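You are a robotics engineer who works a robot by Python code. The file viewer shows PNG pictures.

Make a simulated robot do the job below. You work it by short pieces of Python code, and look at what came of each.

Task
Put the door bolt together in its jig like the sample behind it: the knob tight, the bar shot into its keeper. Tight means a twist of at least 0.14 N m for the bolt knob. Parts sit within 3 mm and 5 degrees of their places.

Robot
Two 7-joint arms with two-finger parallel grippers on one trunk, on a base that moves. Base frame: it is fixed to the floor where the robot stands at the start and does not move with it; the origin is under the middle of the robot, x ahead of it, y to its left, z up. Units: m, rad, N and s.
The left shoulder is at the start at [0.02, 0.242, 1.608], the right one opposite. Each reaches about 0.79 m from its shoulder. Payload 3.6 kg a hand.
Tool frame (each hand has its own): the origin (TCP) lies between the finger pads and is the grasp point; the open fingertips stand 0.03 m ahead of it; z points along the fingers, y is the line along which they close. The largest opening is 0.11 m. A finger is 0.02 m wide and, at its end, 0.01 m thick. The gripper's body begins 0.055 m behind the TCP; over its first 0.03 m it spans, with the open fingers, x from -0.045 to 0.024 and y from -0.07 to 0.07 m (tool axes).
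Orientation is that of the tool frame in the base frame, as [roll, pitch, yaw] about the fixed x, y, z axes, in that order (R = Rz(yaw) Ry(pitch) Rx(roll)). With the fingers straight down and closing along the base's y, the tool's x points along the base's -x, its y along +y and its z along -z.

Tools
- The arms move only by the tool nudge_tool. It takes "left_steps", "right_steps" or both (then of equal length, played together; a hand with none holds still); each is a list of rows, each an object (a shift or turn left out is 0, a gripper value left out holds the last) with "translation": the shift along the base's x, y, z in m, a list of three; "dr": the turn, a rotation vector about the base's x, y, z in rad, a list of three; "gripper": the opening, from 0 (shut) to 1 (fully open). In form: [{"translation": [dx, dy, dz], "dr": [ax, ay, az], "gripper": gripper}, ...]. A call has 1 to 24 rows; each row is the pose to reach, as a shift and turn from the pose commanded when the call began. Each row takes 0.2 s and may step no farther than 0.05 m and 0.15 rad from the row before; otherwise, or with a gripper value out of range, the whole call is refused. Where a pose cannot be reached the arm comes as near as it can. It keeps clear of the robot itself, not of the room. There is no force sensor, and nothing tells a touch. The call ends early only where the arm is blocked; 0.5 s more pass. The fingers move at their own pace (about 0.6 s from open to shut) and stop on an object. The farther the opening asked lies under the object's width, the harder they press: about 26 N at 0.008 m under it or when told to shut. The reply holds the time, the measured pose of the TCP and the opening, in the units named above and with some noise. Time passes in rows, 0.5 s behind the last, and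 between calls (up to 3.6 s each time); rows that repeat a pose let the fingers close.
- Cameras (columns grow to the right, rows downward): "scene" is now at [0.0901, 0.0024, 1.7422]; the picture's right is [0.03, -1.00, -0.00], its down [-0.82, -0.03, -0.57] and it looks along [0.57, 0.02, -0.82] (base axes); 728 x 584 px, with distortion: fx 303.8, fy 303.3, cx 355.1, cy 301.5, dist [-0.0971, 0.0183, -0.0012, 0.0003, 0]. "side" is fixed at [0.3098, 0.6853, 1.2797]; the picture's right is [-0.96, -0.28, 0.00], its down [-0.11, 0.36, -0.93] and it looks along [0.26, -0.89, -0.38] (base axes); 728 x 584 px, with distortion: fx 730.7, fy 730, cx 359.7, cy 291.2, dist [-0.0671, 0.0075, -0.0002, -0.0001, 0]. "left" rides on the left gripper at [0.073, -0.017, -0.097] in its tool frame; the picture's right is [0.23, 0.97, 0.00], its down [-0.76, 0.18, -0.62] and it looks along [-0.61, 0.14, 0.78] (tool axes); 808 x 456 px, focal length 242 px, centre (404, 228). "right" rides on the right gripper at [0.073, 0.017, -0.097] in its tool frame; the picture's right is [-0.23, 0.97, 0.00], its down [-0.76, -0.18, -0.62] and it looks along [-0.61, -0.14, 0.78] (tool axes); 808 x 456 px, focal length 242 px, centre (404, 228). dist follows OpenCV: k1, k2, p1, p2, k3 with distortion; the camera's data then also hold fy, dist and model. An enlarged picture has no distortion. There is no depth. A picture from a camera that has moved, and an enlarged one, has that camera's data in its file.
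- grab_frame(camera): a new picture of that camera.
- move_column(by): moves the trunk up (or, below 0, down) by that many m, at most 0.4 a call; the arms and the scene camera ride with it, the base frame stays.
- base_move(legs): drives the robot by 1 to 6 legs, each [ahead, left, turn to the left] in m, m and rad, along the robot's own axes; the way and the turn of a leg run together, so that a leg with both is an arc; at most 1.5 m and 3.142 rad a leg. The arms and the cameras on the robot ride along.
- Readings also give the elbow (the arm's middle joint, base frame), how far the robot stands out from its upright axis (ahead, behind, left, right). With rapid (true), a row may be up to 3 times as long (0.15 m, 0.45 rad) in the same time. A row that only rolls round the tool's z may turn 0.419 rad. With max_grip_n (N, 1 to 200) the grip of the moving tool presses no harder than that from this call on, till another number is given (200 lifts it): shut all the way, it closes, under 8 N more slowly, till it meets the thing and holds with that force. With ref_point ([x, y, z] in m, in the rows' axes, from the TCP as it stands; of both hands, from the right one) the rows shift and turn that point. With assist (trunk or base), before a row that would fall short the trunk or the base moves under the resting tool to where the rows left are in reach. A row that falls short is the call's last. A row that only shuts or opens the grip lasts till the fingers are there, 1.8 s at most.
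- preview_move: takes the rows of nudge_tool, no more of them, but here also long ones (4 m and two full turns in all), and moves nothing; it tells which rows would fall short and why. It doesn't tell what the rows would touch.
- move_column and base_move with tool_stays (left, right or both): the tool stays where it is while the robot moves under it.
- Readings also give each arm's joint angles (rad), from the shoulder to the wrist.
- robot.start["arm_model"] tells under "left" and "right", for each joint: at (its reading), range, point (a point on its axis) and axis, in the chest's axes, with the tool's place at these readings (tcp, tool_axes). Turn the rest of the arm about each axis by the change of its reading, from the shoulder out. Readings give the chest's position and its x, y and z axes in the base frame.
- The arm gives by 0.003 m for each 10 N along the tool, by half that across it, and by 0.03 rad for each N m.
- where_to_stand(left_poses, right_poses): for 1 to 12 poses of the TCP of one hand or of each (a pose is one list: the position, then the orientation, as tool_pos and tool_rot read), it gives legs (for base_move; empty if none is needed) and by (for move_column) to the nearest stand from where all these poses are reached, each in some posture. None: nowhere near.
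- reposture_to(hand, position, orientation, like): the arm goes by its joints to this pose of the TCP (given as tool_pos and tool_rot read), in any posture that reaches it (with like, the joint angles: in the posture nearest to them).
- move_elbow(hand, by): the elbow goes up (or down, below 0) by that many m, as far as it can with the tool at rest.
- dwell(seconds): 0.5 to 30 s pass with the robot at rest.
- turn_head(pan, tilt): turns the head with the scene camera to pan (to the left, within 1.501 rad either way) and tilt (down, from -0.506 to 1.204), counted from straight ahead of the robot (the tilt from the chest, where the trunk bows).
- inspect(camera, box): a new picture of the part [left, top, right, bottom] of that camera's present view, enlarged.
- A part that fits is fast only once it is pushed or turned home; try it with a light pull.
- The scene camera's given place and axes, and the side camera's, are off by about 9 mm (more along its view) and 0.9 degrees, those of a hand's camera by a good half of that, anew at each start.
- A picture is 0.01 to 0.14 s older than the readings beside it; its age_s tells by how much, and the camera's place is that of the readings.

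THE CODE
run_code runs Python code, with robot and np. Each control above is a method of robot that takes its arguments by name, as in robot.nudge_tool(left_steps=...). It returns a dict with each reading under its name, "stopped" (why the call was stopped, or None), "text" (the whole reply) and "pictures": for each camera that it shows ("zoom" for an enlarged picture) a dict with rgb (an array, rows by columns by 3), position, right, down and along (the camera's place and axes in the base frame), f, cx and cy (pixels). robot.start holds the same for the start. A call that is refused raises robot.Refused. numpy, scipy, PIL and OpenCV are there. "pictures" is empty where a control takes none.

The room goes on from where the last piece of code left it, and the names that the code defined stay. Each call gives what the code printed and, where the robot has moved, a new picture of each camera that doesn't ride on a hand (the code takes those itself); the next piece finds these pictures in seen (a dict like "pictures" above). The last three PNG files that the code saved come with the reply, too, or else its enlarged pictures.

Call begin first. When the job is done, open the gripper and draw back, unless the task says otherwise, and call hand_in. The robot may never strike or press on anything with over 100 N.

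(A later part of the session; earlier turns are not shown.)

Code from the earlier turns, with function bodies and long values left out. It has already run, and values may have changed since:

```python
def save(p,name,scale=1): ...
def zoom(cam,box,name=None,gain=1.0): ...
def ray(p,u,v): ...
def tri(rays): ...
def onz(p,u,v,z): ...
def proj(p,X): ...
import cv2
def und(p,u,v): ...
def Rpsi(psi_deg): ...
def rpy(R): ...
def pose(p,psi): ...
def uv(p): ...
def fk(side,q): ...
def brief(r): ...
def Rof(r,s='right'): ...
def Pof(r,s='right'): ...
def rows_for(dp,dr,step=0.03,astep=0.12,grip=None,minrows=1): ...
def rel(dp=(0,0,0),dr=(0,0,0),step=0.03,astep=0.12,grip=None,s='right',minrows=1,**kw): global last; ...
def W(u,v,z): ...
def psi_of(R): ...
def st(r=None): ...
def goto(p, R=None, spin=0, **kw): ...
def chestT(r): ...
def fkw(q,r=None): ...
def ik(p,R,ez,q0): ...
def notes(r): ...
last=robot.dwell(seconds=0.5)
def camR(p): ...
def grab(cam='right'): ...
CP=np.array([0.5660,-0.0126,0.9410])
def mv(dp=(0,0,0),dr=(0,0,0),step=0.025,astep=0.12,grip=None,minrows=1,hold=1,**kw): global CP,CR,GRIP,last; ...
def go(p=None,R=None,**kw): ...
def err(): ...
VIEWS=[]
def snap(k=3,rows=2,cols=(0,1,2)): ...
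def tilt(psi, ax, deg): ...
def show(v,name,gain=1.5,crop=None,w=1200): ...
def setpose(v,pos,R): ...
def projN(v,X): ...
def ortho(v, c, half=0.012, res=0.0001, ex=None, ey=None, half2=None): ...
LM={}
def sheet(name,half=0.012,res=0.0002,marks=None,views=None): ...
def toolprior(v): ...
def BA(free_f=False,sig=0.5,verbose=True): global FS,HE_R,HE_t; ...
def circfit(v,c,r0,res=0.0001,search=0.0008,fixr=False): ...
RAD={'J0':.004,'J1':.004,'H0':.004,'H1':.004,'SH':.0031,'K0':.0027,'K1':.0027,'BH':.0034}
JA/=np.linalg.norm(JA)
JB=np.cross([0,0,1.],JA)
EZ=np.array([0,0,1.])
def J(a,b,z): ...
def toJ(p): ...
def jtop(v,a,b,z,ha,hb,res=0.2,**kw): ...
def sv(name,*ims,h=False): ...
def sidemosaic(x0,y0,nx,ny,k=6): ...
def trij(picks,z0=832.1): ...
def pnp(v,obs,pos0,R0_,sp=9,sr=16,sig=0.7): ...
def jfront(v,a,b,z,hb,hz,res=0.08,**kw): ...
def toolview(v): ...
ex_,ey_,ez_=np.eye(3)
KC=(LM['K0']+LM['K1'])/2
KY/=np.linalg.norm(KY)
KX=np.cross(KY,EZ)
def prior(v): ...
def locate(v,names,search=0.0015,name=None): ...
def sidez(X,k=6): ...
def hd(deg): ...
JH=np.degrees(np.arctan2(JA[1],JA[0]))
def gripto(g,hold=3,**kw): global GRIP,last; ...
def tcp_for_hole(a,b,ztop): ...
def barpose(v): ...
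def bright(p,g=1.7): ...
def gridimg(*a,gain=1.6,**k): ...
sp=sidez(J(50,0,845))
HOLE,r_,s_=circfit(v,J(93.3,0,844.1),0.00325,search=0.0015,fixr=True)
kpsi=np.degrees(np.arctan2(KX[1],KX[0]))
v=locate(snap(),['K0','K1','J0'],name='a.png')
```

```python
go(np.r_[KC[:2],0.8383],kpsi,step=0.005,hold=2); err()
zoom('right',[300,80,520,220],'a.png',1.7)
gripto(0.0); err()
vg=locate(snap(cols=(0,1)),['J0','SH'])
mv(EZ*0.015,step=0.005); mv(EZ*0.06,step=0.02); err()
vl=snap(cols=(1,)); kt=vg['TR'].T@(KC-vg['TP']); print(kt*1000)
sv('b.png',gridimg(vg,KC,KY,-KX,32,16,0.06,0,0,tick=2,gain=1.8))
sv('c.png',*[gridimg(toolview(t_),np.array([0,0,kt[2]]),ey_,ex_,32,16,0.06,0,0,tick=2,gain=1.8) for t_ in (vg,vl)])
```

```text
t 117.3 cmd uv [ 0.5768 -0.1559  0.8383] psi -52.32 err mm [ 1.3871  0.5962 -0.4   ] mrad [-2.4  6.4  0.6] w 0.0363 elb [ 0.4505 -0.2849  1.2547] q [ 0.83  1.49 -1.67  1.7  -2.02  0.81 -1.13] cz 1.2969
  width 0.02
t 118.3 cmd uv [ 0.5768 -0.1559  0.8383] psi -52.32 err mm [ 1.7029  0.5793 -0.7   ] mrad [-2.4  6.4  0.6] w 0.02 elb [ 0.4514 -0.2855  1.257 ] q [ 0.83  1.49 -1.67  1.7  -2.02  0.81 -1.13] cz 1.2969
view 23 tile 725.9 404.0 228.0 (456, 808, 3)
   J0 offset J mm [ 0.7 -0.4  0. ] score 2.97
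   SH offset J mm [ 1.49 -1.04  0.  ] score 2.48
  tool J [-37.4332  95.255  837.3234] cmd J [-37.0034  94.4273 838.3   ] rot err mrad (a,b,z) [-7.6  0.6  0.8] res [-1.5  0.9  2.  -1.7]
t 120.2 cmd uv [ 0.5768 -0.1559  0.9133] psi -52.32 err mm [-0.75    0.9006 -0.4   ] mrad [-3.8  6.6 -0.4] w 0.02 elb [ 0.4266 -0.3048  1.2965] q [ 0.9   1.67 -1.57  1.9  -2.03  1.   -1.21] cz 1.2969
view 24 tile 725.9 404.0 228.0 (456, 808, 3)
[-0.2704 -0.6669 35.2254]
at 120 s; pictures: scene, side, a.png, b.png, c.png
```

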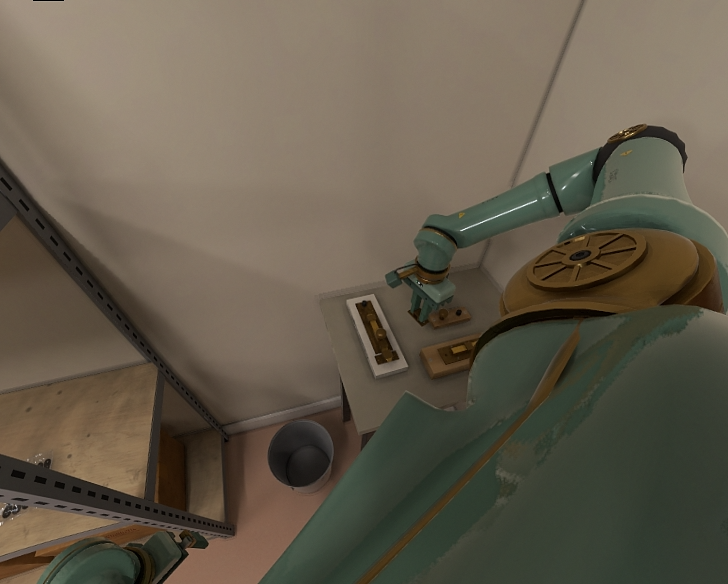

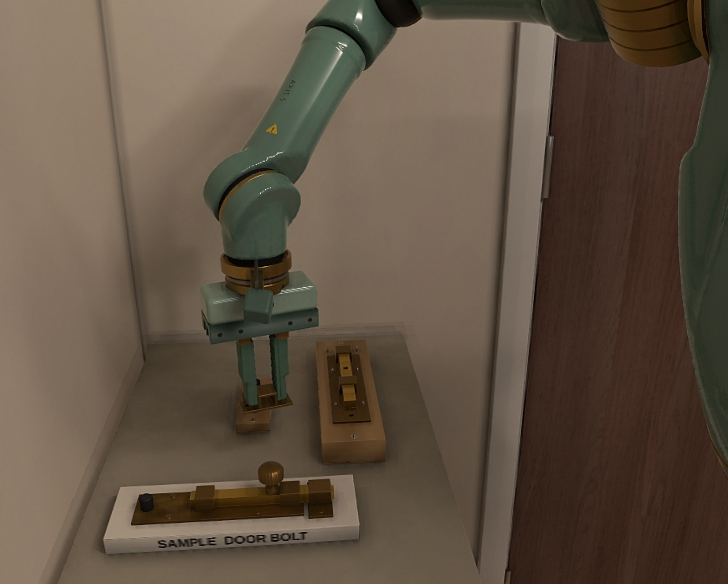

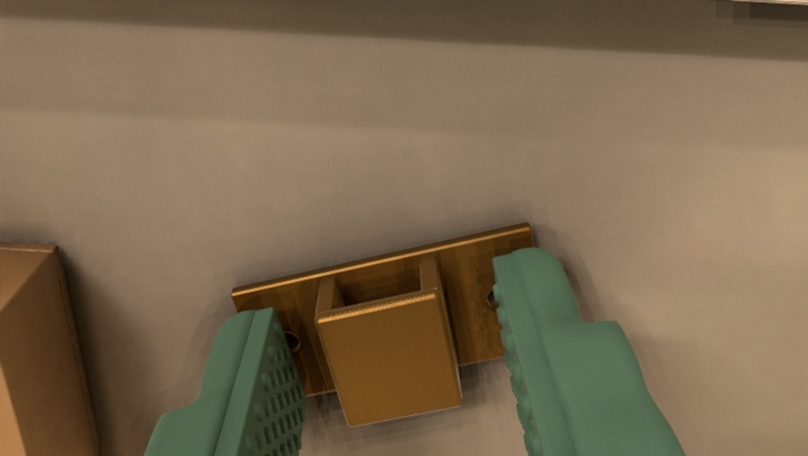

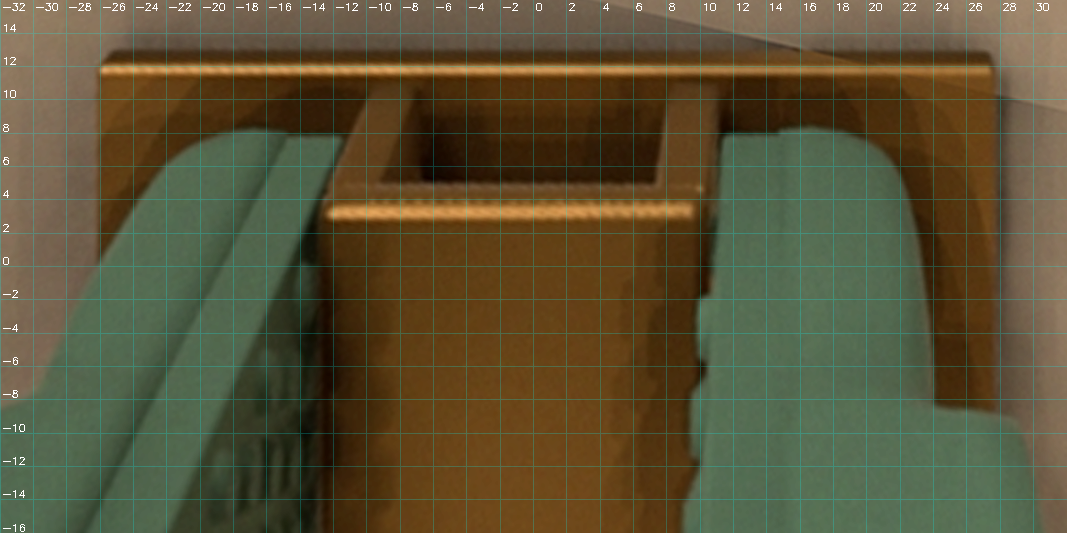

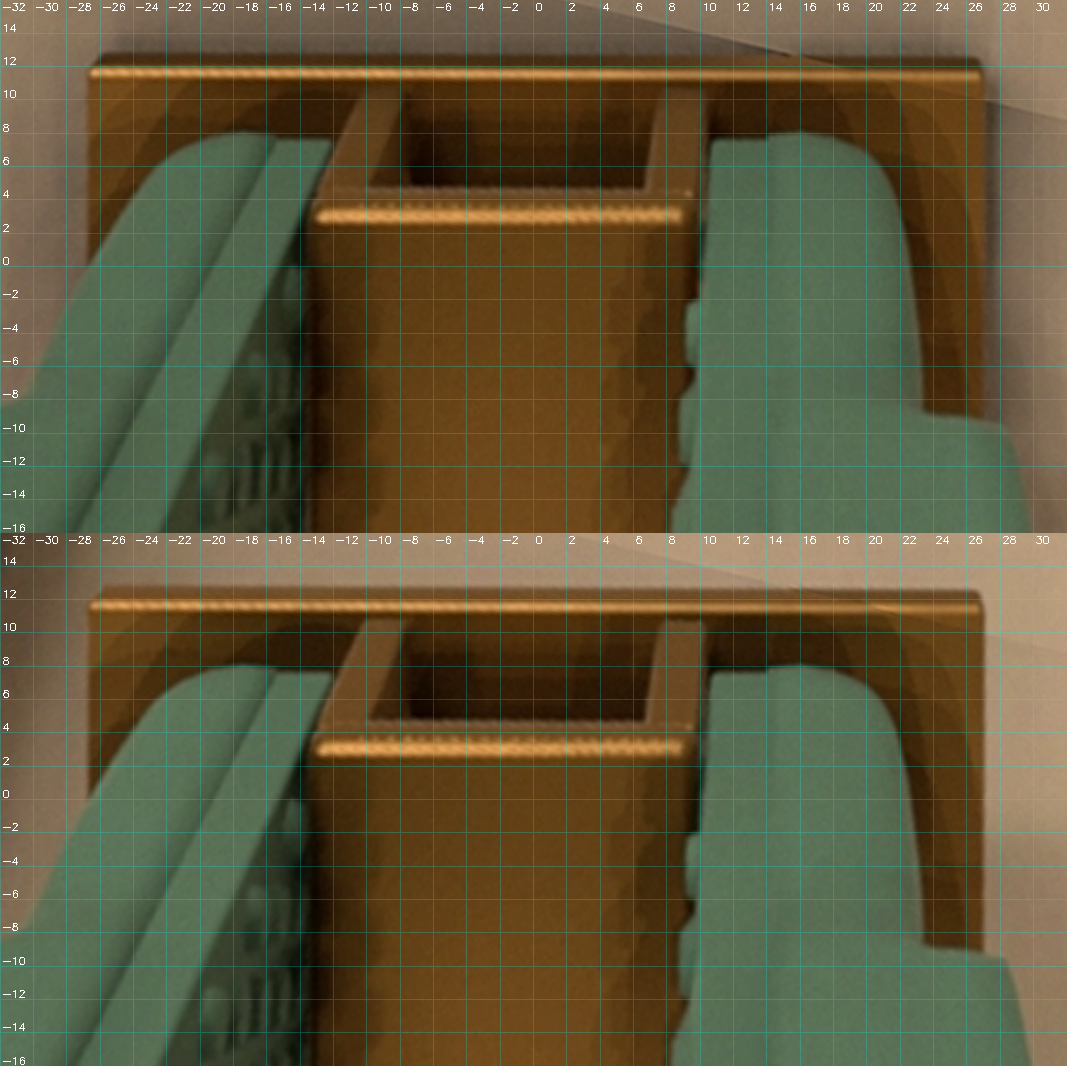

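```python
keep_t=np.array([-0.00015,0.00015,0.0353]); RK=Rpsi(JH)
def tcp_keep(z,a=169.9,b=0.0): return J(a,b,z)-RK@keep_t
go(J(60,40,925),JH); go(tcp_keep(885),RK); err()
go(tcp_keep(846),RK,step=0.01,hold=3); err()
v=prior(snap()); show(v,'a.png'); sp=sidez(J(170,0,845)); sv('b.png',bright(sp)); sv('c.png',jtop(v,150,0,832.1,65,40,0.12))
```

```text
t 123.3 cmd uv [ 0.4808 -0.362   0.9203] psi -68.89 err mm [-0.2559 -0.2172  0.    ] mrad [2.4 4.8 0.8] w 0.02 elb [ 0.3246 -0.3438  1.3523] q [ 1.02  2.05 -2.03  1.74 -1.48  0.63 -1.64] cz 1.2965
t 124.7 cmd uv [ 0.4808 -0.362   0.8813] psi -68.89 err mm [ 0.2488 -0.8459  0.9   ] mrad [2.4 4.8 0.8] w 0.02 elb [ 0.3483 -0.3426  1.3315] q [ 1.07  1.94 -2.18  1.65 -1.4   0.52 -1.63] cz 1.2965
view 25 tile 726.1 -404.0 228.0 (456, 808, 3)
at 125 s; pictures: scene, side, a.png, b.png, c.png
```

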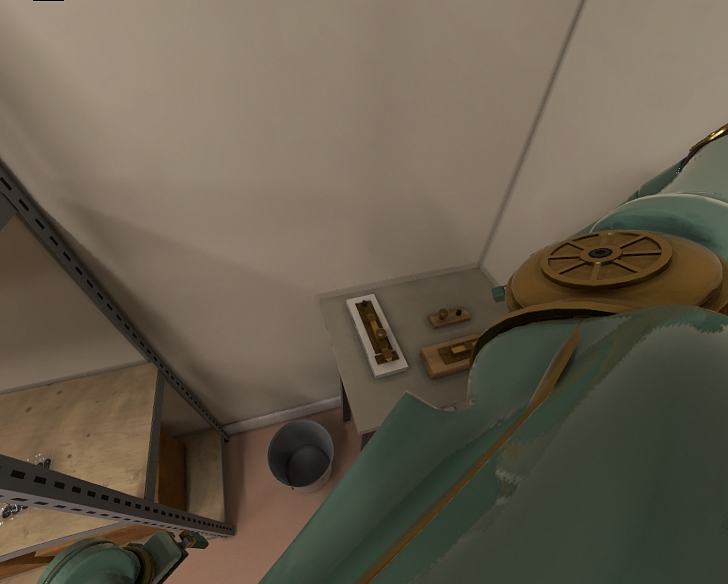

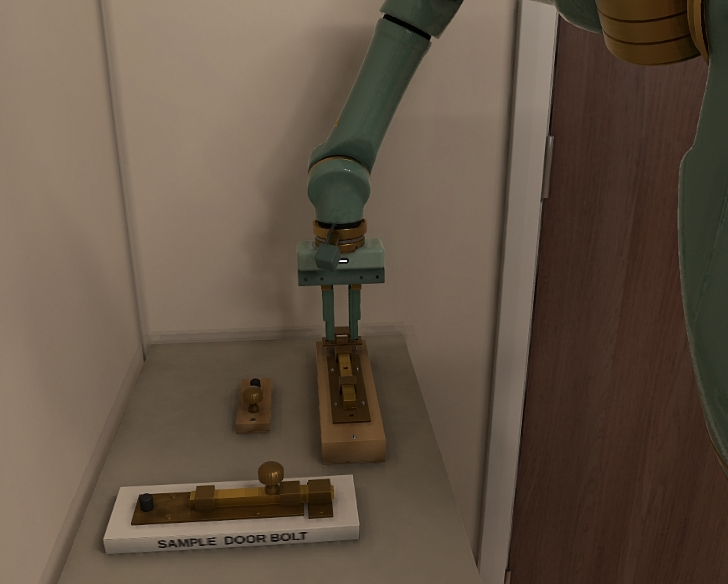

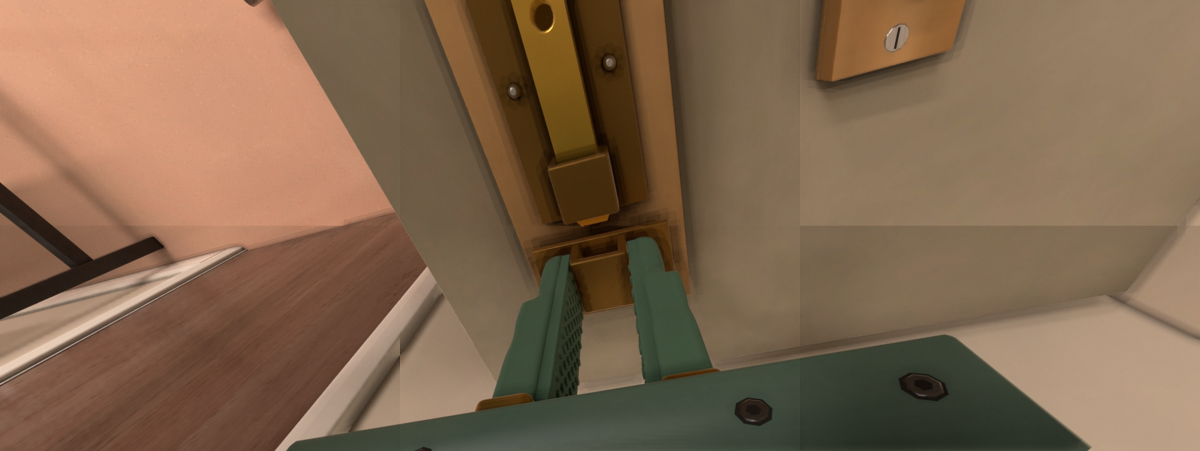

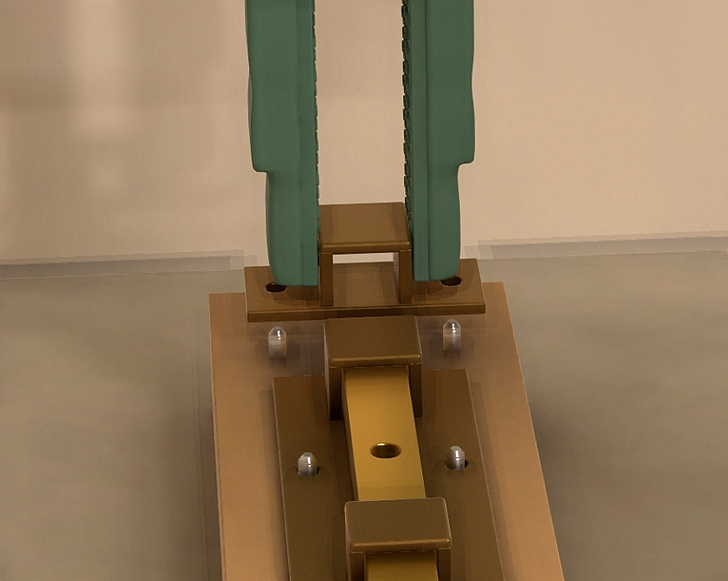

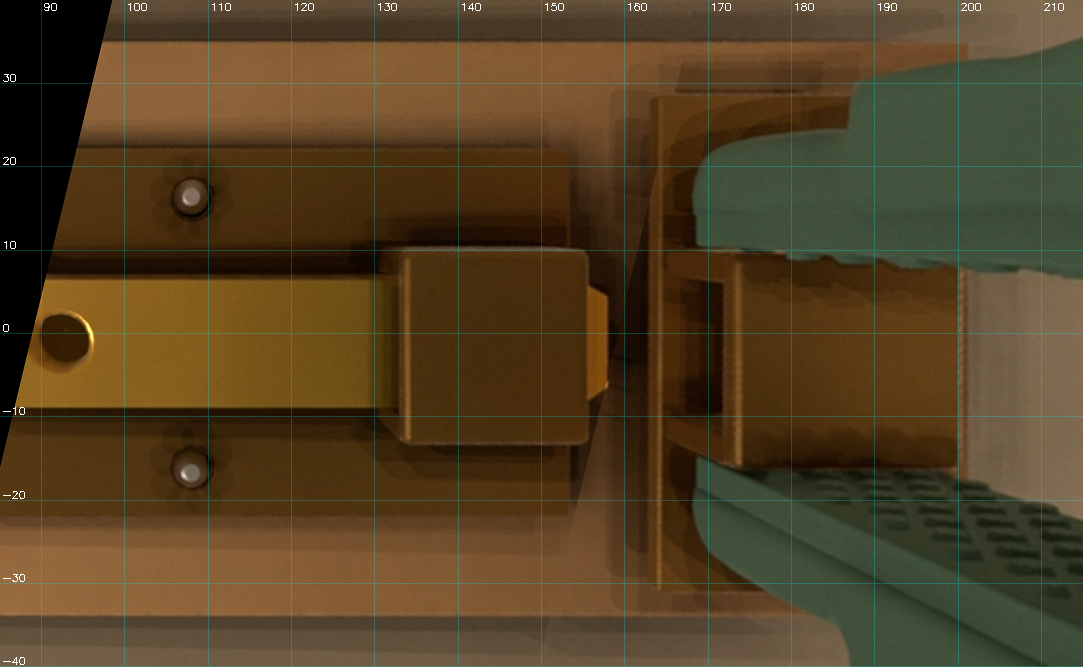

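```python
PT={'Q0':J(23.1,-16,836.1),'Q1':J(23.1,16,836.1),'Q2':J(108.2,-16,836.1),'Q3':J(108.2,16,836.1),'P0':J(169.9,-20,836.1),'P1':J(169.9,20,836.1)}
ims=[]
for n,X in PT.items():
    row=[]
    for i in [0,1,3,4,6,7,8,10,21,25]:
        im=np.clip(ortho(VIEWS[i],X,0.004,0.00008)*1.7,0,255).astype(np.uint8); cv2.circle(im,(792,792),int(1.0/0.08*16),(0,255,0),1,cv2.LINE_AA,4); cv2.putText(im,f'{n} {i}',(2,12),0,0.4,(255,255,255),1); row.append(im)
    ims.append(np.hstack(row))
sv('a.png',*ims)
sv('b.png',jfront(sp,169.9,0,840,30,12,0.05,tick=2,gain=1.9),jfront(sp,157.9,0,845,30,8,0.05,tick=2,gain=1.9))
```

```text
at 125 s; pictures: a.png, b.png
```

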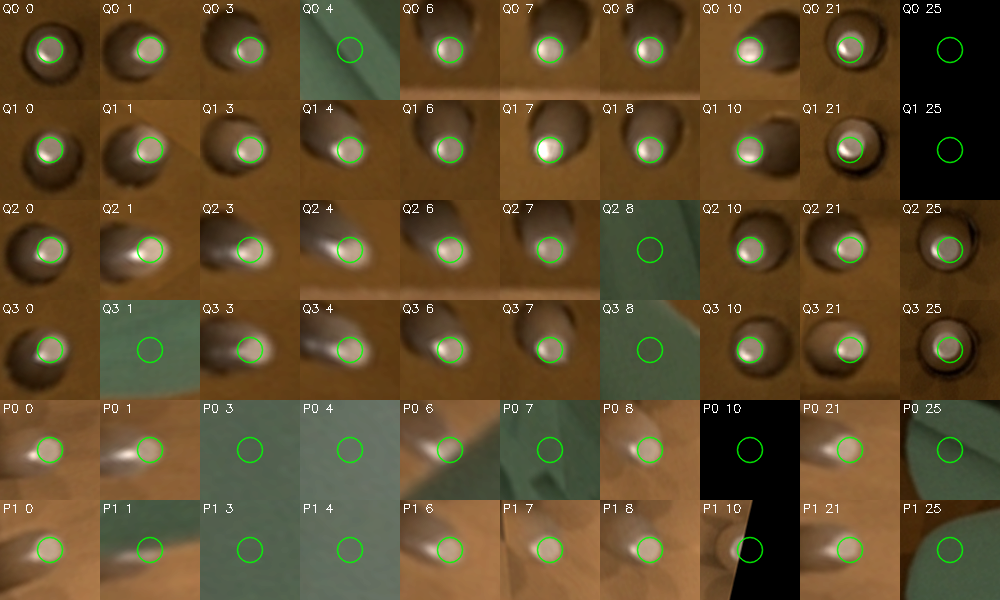

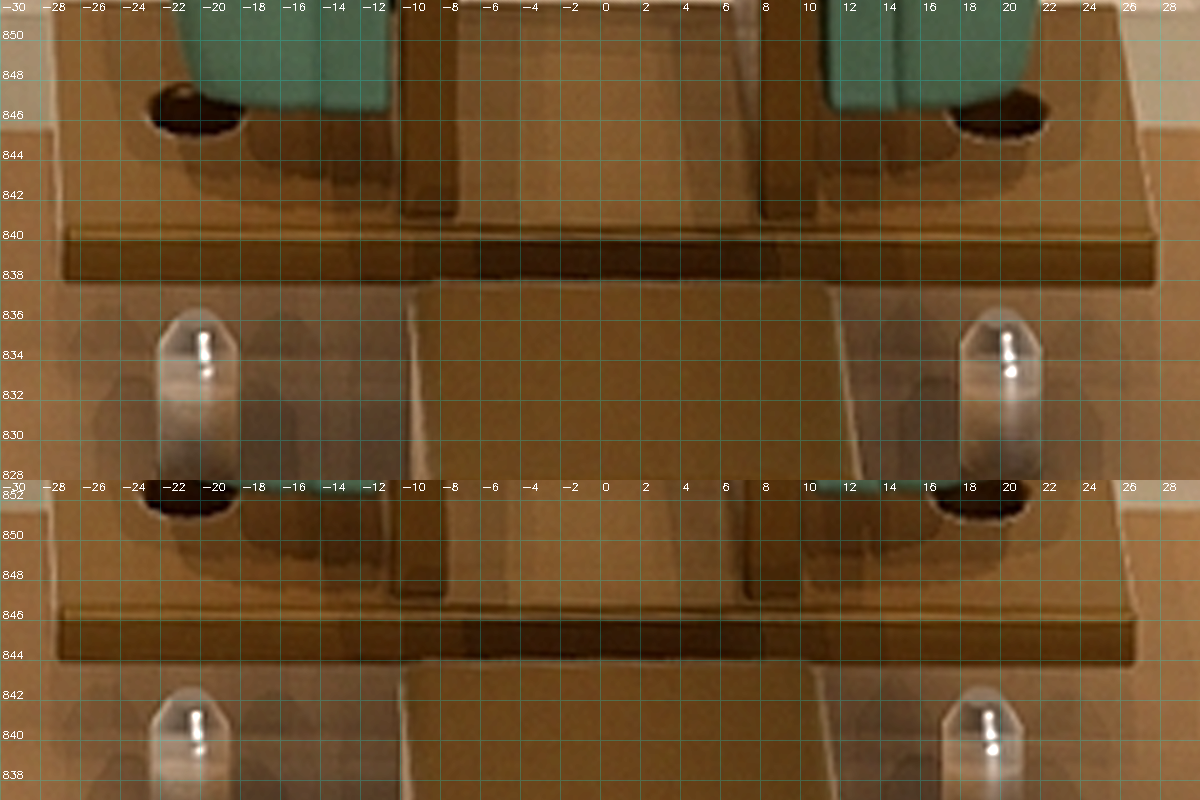

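```python
for n,X in PT.items(): LM[n]=X; RAD[n]=0.00105
v=locate(VIEWS[25],['Q2','Q3','H1'],search=0.0006); kc=toJ(v['TP']+v['TR']@keep_t); print('keeper',kc)
mv(JA*(169.9-kc[0])/1000*0.8-EZ*0.006,step=0.003,hold=2); err()
v=locate(snap(cols=(1,2),rows=1),['Q2','Q3','H1'],search=0.0012); kc=toJ(v['TP']+v['TR']@keep_t); print('keeper',kc)
sp=sidez(J(170,0,840)); sv('a.png',jfront(sp,169.9,0,838,30,12,0.05,tick=2,gain=1.9))
```

```text
Q2 offset J mm [-0.39  0.12  0.  ] score 3.13
   Q3 offset J mm [-0.32  0.33  0.  ] score 3.16
   H1 offset J mm [-0.34  0.45  0.  ] score 3.04
  tool J [170.4605   0.1148 881.3352] cmd J [169.75  -0.15 881.3 ] rot err mrad (a,b,z) [-3.8  3.4 -0.5] res [ 0.7  0.2 -0.8 -0.3  0.   0.2]
keeper [170.4912   0.1301 846.0346]
t 125.9 cmd uv [ 0.4808 -0.3615  0.8753] psi -68.89 err mm [ 0.3301  0.26   -0.9   ] mrad [2.4 4.8 0.8] w 0.02 elb [ 0.354  -0.3452  1.3226] q [ 1.08  1.92 -2.2   1.64 -1.39  0.49 -1.63] cz 1.2965
view 26 tile 726.1 -404.0 684.0 (456, 808, 3)
   Q2 offset J mm [-0.64  0.18  0.  ] score 3.14
   Q3 offset J mm [-0.58  0.21  0.  ] score 3.41
   H1 offset J mm [-0.7  -0.11  0.  ] score 3.01
  tool J [170.0281  -0.2086 875.4391] cmd J [169.277  -0.15  875.3  ] rot err mrad (a,b,z) [-3.3  3.1 -0.4] res [ 0.4  0.3 -0.7 -0.3  0.3  0.3]
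keeper [170.0688  -0.174  840.1385]
at 126 s; pictures: scene, side, a.png
```

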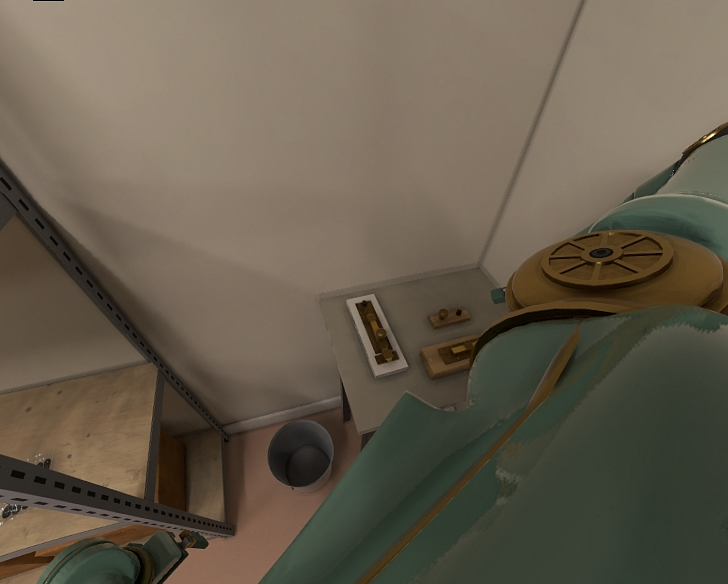

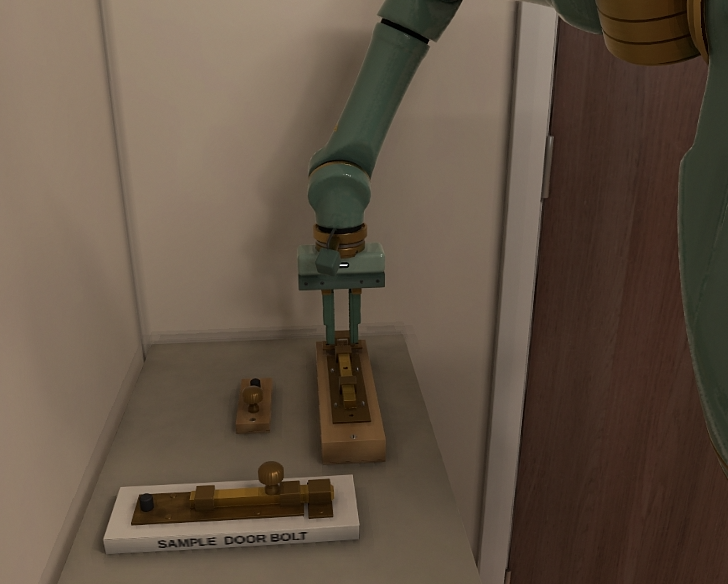

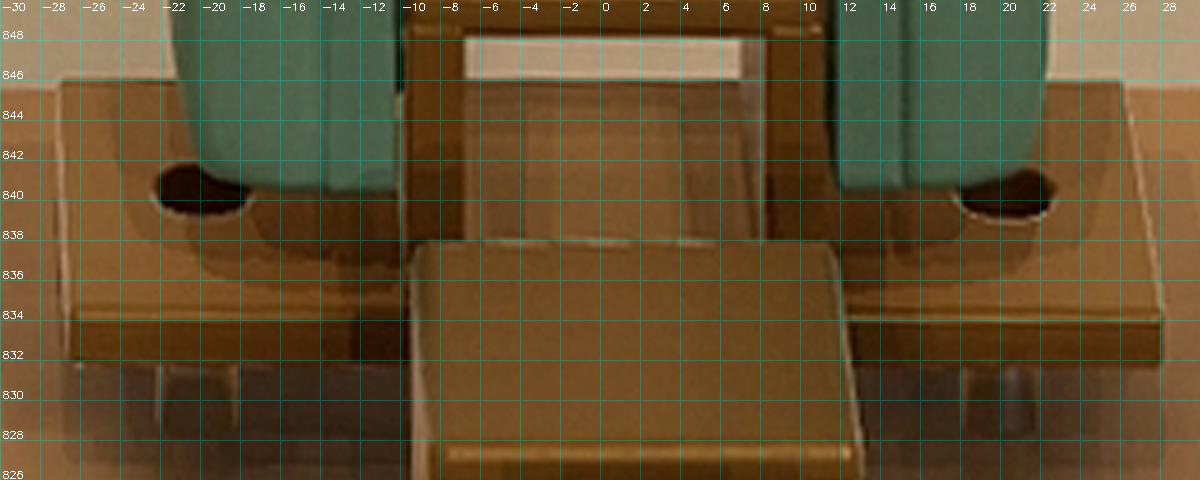

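```python
mv(JB*0.0002-EZ*0.0045,step=0.0015,hold=1); err()
mv(-EZ*0.0052,step=0.0015,hold=2); err()
v=locate(snap(cols=(1,2),rows=1),['Q2','Q3','H1'],search=0.0012); kc=toJ(v['TP']+v['TR']@keep_t); print('keeper',kc)
sp=sidez(J(170,0,840)); sv('a.png',jfront(sp,169.9,0,836,30,12,0.05,tick=2,gain=1.9)); zoom('right',[320,100,500,220],'b.png',1.8)
```

```text
t 127.0 cmd uv [ 0.481  -0.3615  0.8708] psi -68.89 err mm [ 0.9618  1.0085 -0.4   ] mrad [2.4 4.8 0.8] w 0.02 elb [ 0.3573 -0.3424  1.3209] q [ 1.09  1.9  -2.22  1.62 -1.37  0.48 -1.63] cz 1.2965
t 128.3 cmd uv [ 0.481  -0.3615  0.8656] psi -68.89 err mm [0.4459 0.2444 2.    ] mrad [ 0.6  4.1 -1.2] w 0.02 elb [ 0.3572 -0.3425  1.3182] q [ 1.1   1.89 -2.23  1.61 -1.36  0.47 -1.63] cz 1.2965
view 27 tile 726.1 -404.0 684.0 (456, 808, 3)
   Q2 offset J mm [-0.57 -0.12  0.  ] score 3.35
   Q3 offset J mm [-0.55 -0.09  0.  ] score 3.33
   H1 offset J mm [-0.59 -0.41  0.  ] score 3.05
  tool J [169.558    0.2704 867.3364] cmd J [169.277   0.05  865.6  ] rot err mrad (a,b,z) [-3.7  2.  -1. ] res [ 0.4  0.  -0.6  0.1  0.3  0.1]
keeper [169.6369   0.2887 832.0359]
at 128 s; pictures: scene, side, a.png, b.png
```

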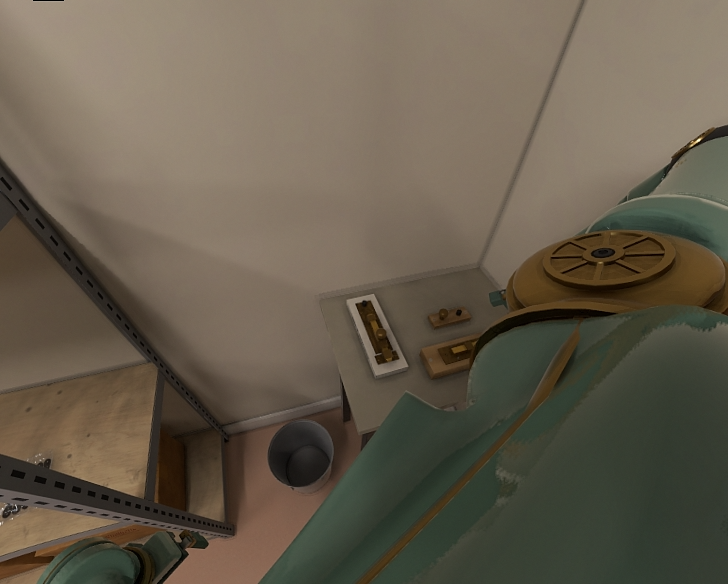

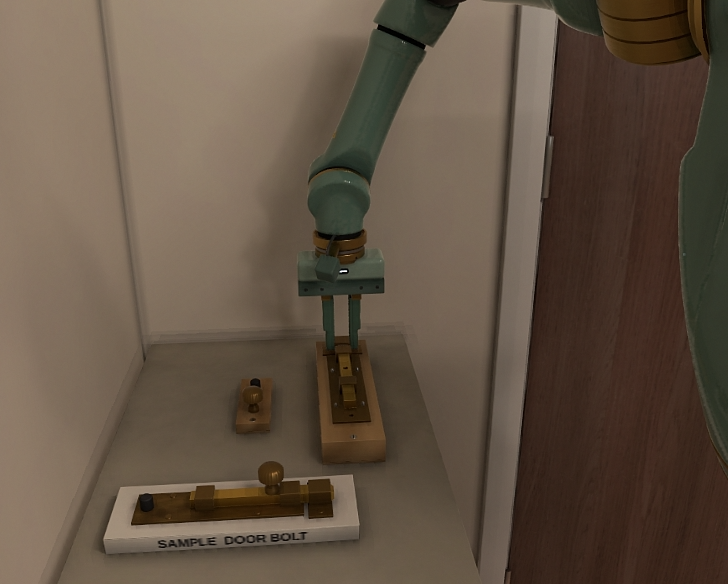

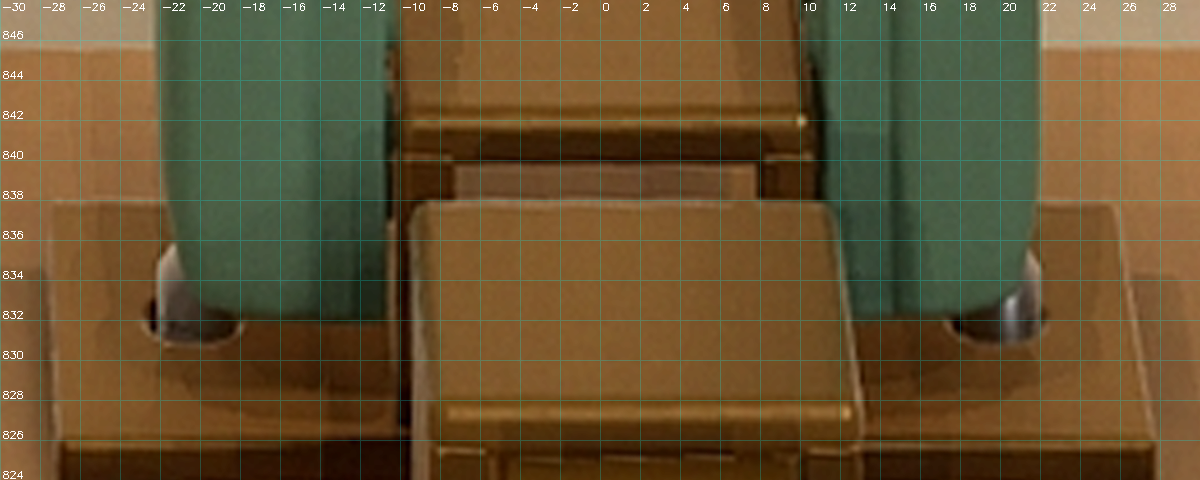

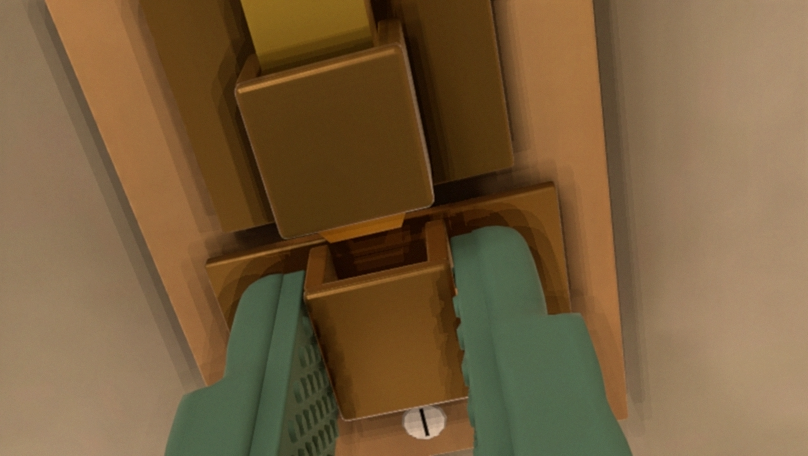

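```python
mv(EZ*0.0015); gripto(0.29); mv(EZ*0.02,step=0.007); mv(EZ*0.04,grip=0.38); err()
v=snap(cols=(1,2)); v=locate(v,['Q2','Q3','H1','J1'],search=0.0012); sv('a.png',jtop(v,150,0,832.1,65,40,0.12))
KN=J(53.3,115.4,813)
go(J(100,60,925),JH+45); go(J(53.3,115.4,925),JH+90); err()
go(J(53.3,115.4,880),JH+90,step=0.015,hold=2); err()
v=prior(snap()); show(v,'b.png'); sv('c.png',jtop(v,70,115,813,65,30,0.12))
```

```text
width 0.032
t 131.6 cmd uv [ 0.481  -0.3615  0.9271] psi -68.89 err mm [ 1.052   1.5104 -1.7   ] mrad [-0.2  5.9  0.8] w 0.0418 elb [ 0.3247 -0.3465  1.3604] q [ 1.01  2.06 -2.01  1.75 -1.49  0.65 -1.64] cz 1.296
view 28 tile 726.1 -404.0 228.0 (456, 808, 3)
   Q2 offset J mm [-0.3  -0.04  0.  ] score 2.96
   Q3 offset J mm [-0.24 -0.06  0.  ] score 3.12
   H1 offset J mm [-0.46 -0.57  0.  ] score 2.75
   J1 offset J mm [-0.47 -0.24  0.  ] score 2.32
  tool J [168.8935   0.7328 926.6377] cmd J [169.277   0.05  927.1  ] rot err mrad (a,b,z) [-4.5  1.5  1.1] res [-0.2  0.2 -0.9 -0.2  0.7  0.6  0.7 -0.4]
t 135.4 cmd uv [ 0.5972 -0.2464  0.925 ] psi 21.11 err mm [ 1.02    1.2679 -1.    ] mrad [-10.3   5.7   1.2] w 0.0418 elb [ 0.4074 -0.3187  1.3173] q [ 0.88  1.77 -1.6   1.69 -1.75  0.93 -2.87] cz 1.2969
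t 136.6 cmd uv [ 0.5972 -0.2464  0.88  ] psi 21.11 err mm [ 1.0088 -0.1248 -0.5   ] mrad [-10.1   7.9  -1.8] w 0.0418 elb [ 0.4256 -0.3064  1.2957] q [ 0.83  1.66 -1.66  1.59 -1.7   0.8  -2.84] cz 1.2969
view 29 tile 726.1 -404.0 228.0 (456, 808, 3)
at 137 s; pictures: scene, side, a.png, b.png, c.png
```

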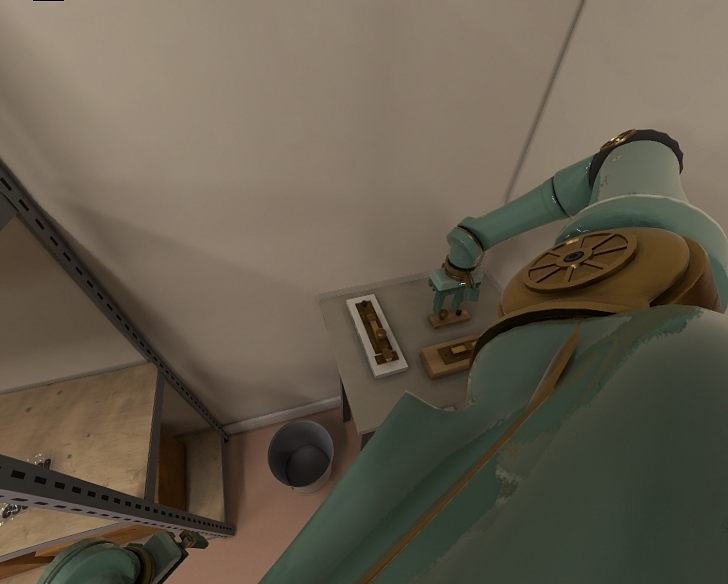

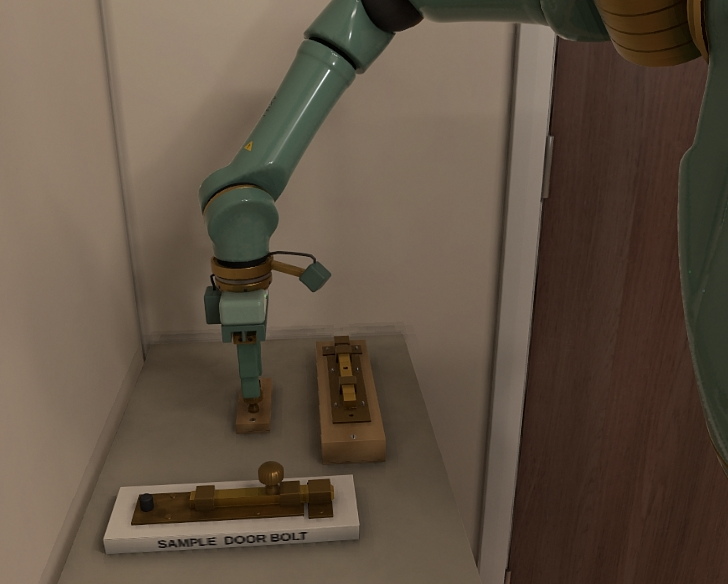

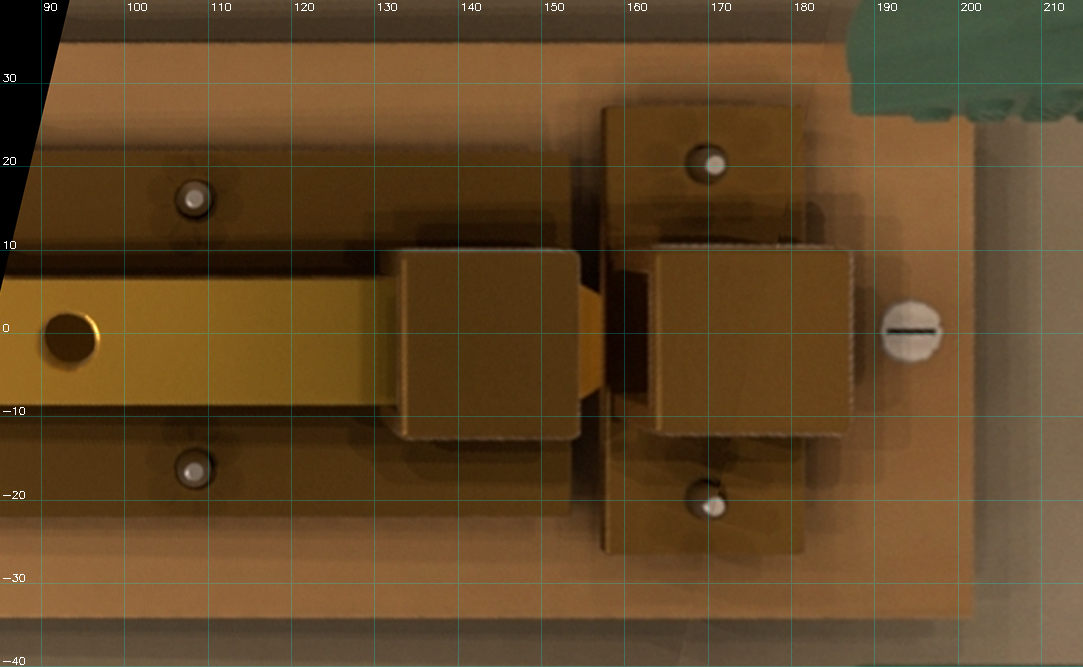

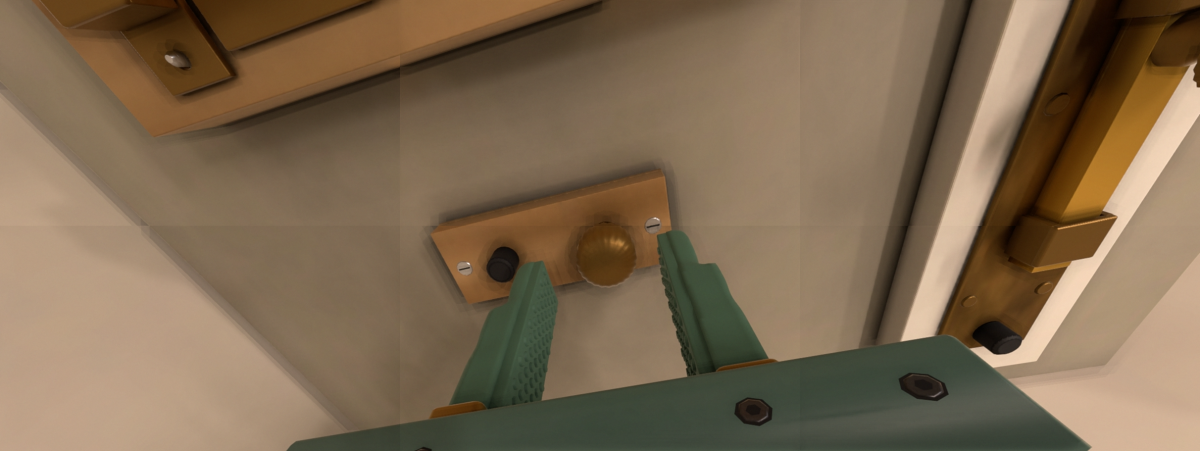

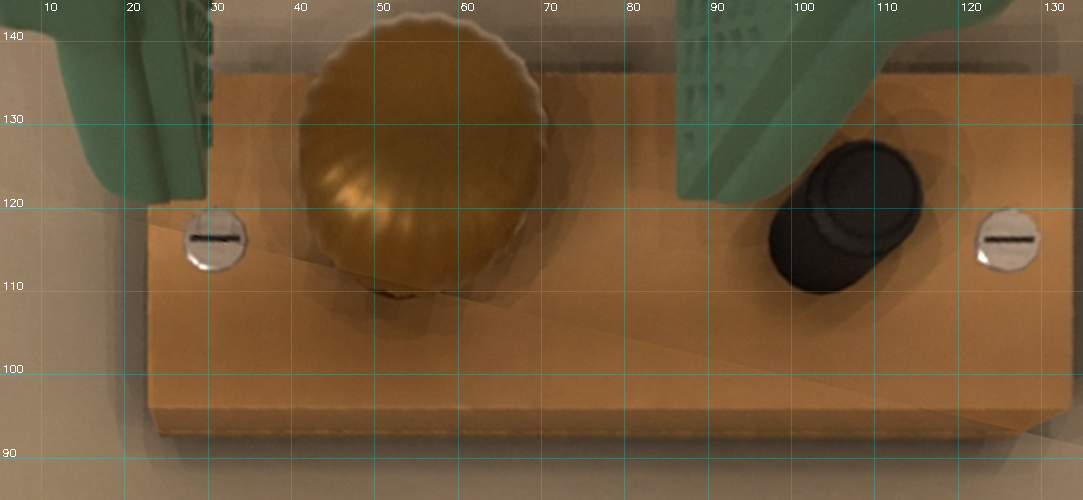

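```python
mv(dr=[0.008,-0.006,0],hold=2); err()
mv(J(53.3,115.4,853.5)-CP,step=0.007,hold=3); err()
v=locate(snap(cols=(1,)),['H0','H1'][:1]); print(toJ(v['TP']+v['TR']@np.array([0,0,0.02])),v['TR'][:,2])
sp=sidez(J(53.3,115.4,830)); sv('a.png',jfront(sp,53.3,115.4,828,18,20,0.06,tick=2,gain=1.9),jfront(sp,53.3-31,115.4,828,18,20,0.06,tick=2,gain=1.9),h=True); sv('b.png',jtop(v,60,115,833,45,25,0.1))
```

```text
t 137.4 cmd uv [ 0.5972 -0.2464  0.88  ] psi 21.11 err mm [ 0.5661 -0.7028 -1.3   ] mrad [-7.1  5.3 -2.8] w 0.0418 elb [ 0.4225 -0.3068  1.2951] q [ 0.83  1.66 -1.66  1.59 -1.7   0.78 -2.83] cz 1.2969
t 138.9 cmd uv [ 0.5972 -0.2464  0.8535] psi 21.11 err mm [-0.2544 -0.0572 -0.2   ] mrad [-7.1  5.3 -2.8] w 0.0418 elb [ 0.4346 -0.2976  1.2747] q [ 0.8   1.6  -1.7   1.52 -1.66  0.71 -2.82] cz 1.2969
view 30 tile 725.9 404.0 228.0 (456, 808, 3)
   H0 offset J mm [ 0.07 -0.64  0.  ] score 1.27
  tool J [ 53.4198 115.6079 853.5593] cmd J [ 53.3 115.4 853.5] rot err mrad (a,b,z) [-5.6 -5.5 -2.7] res [0.1 0.2]
[ 53.4242 115.6664 833.5594] [ 0.0028  0.0008 -1.    ]
at 139 s; pictures: scene, side, a.png, b.png
```

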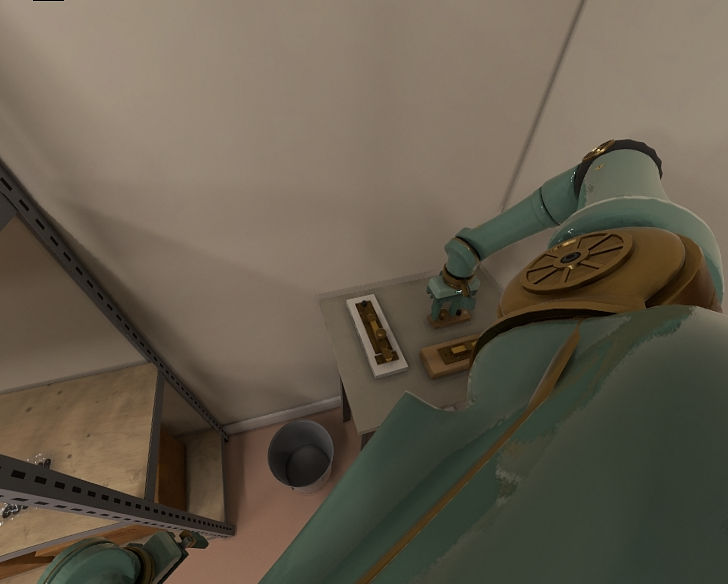

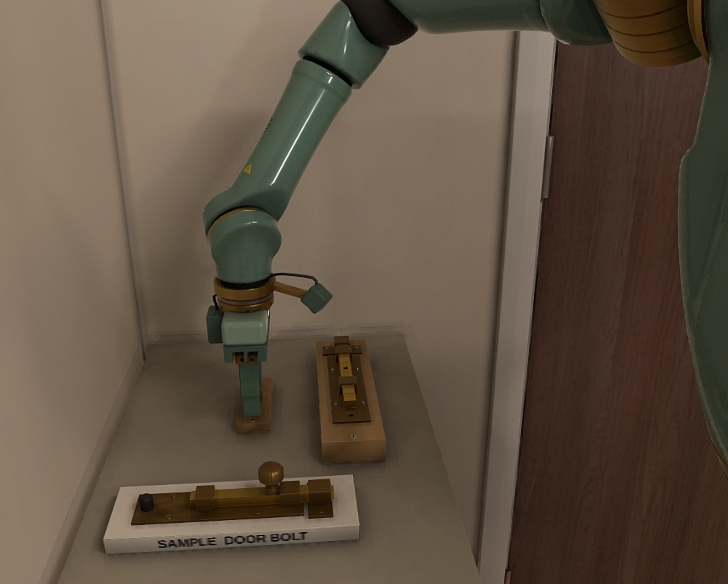

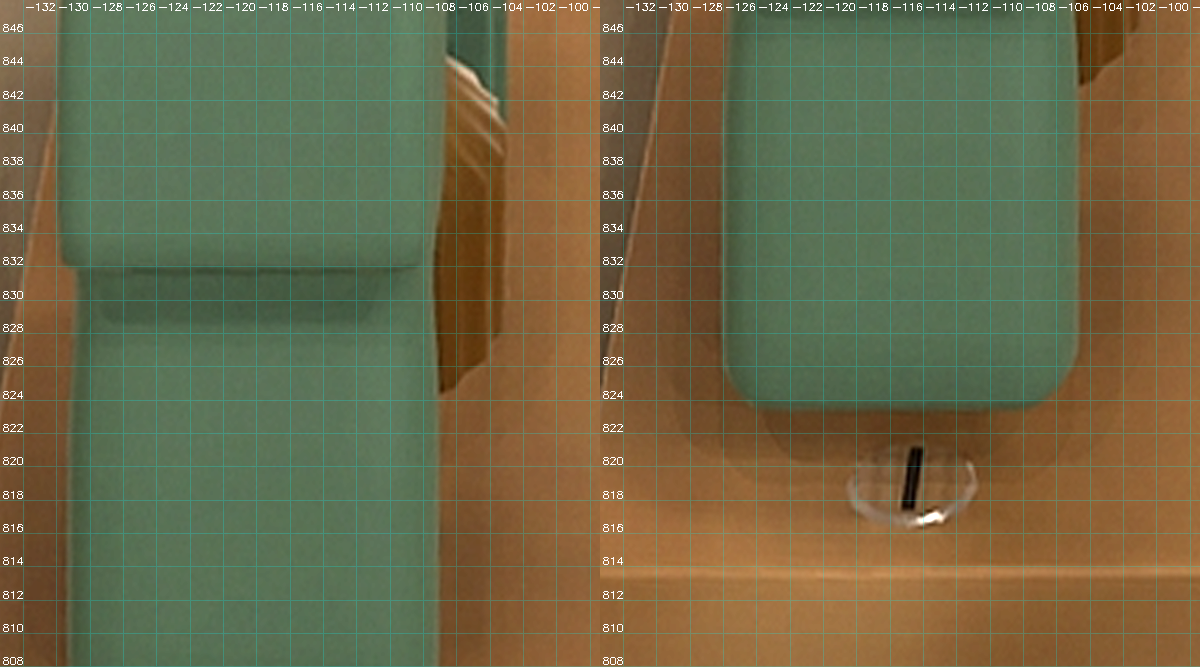

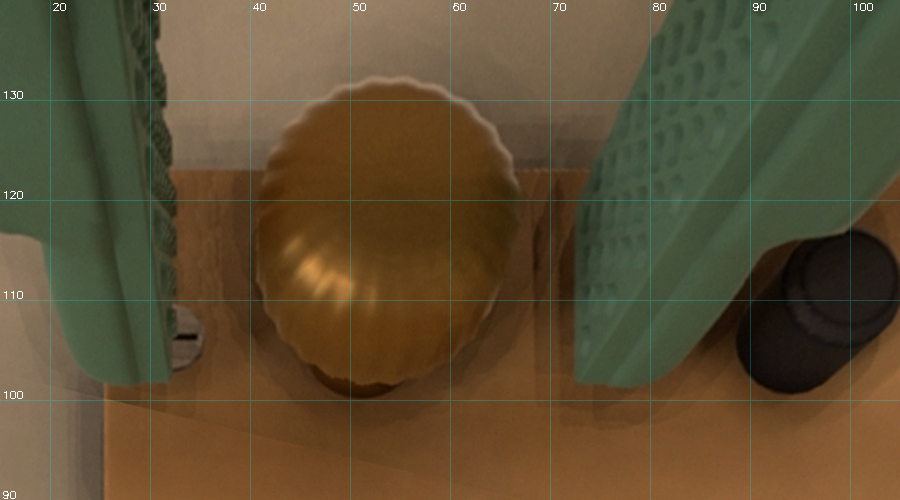

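```python
gripto(0.0); err(); vk=snap(cols=(1,))
mv(EZ*0.004,step=0.002,hold=1); err()
sp=sidez(J(53.3,115.4,830)); i1=jfront(sp,53.3,115.4,822,18,20,0.07,tick=2,gain=1.9)
if (Pof(last)-CP)[2]>-0.002:
    mv(EZ*0.012,step=0.004); mv(EZ*0.02,hold=2); err()
    sp=sidez(J(53.3,115.4,850)); sv('a.png',i1,jfront(sp,53.3,115.4,848,18,20,0.07,tick=2,gain=1.9),h=True); sv('b.png',bright(sp))
    vk2=snap(cols=(1,)); sv('c.png',*[gridimg(toolview(t_),np.array([0,0,0.025]),ey_,ex_,25,25,0.1,0,0,tick=5,gain=1.8) for t_ in (vk,vk2)],h=True)
else: sv('a.png',i1)
```

```text
width 0.0237
t 140.1 cmd uv [ 0.5972 -0.2464  0.8535] psi 21.11 err mm [ 0.1376 -0.4265 -0.1   ] mrad [-5.2  6.  -2.8] w 0.0237 elb [ 0.4346 -0.2976  1.2747] q [ 0.8   1.6  -1.69  1.52 -1.65  0.71 -2.83] cz 1.2969
view 31 tile 725.9 404.0 228.0 (456, 808, 3)
t 141.0 cmd uv [ 0.5972 -0.2464  0.8575] psi 21.11 err mm [-1.1284  0.1796 -0.5   ] mrad [-5.2  6.  -2.8] w 0.0237 elb [ 0.4332 -0.301   1.2808] q [ 0.8   1.61 -1.69  1.53 -1.66  0.72 -2.83] cz 1.2969
t 142.9 cmd uv [ 0.5972 -0.2464  0.8895] psi 21.11 err mm [-0.1811  0.1289 -1.2   ] mrad [-5.2  6.  -2.8] w 0.0237 elb [ 0.4204 -0.309   1.3022] q [ 0.82  1.69 -1.64  1.62 -1.7   0.8  -2.84] cz 1.2969
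view 32 tile 725.9 404.0 228.0 (456, 808, 3)
at 143 s; pictures: scene, side, a.png, b.png, c.png
```

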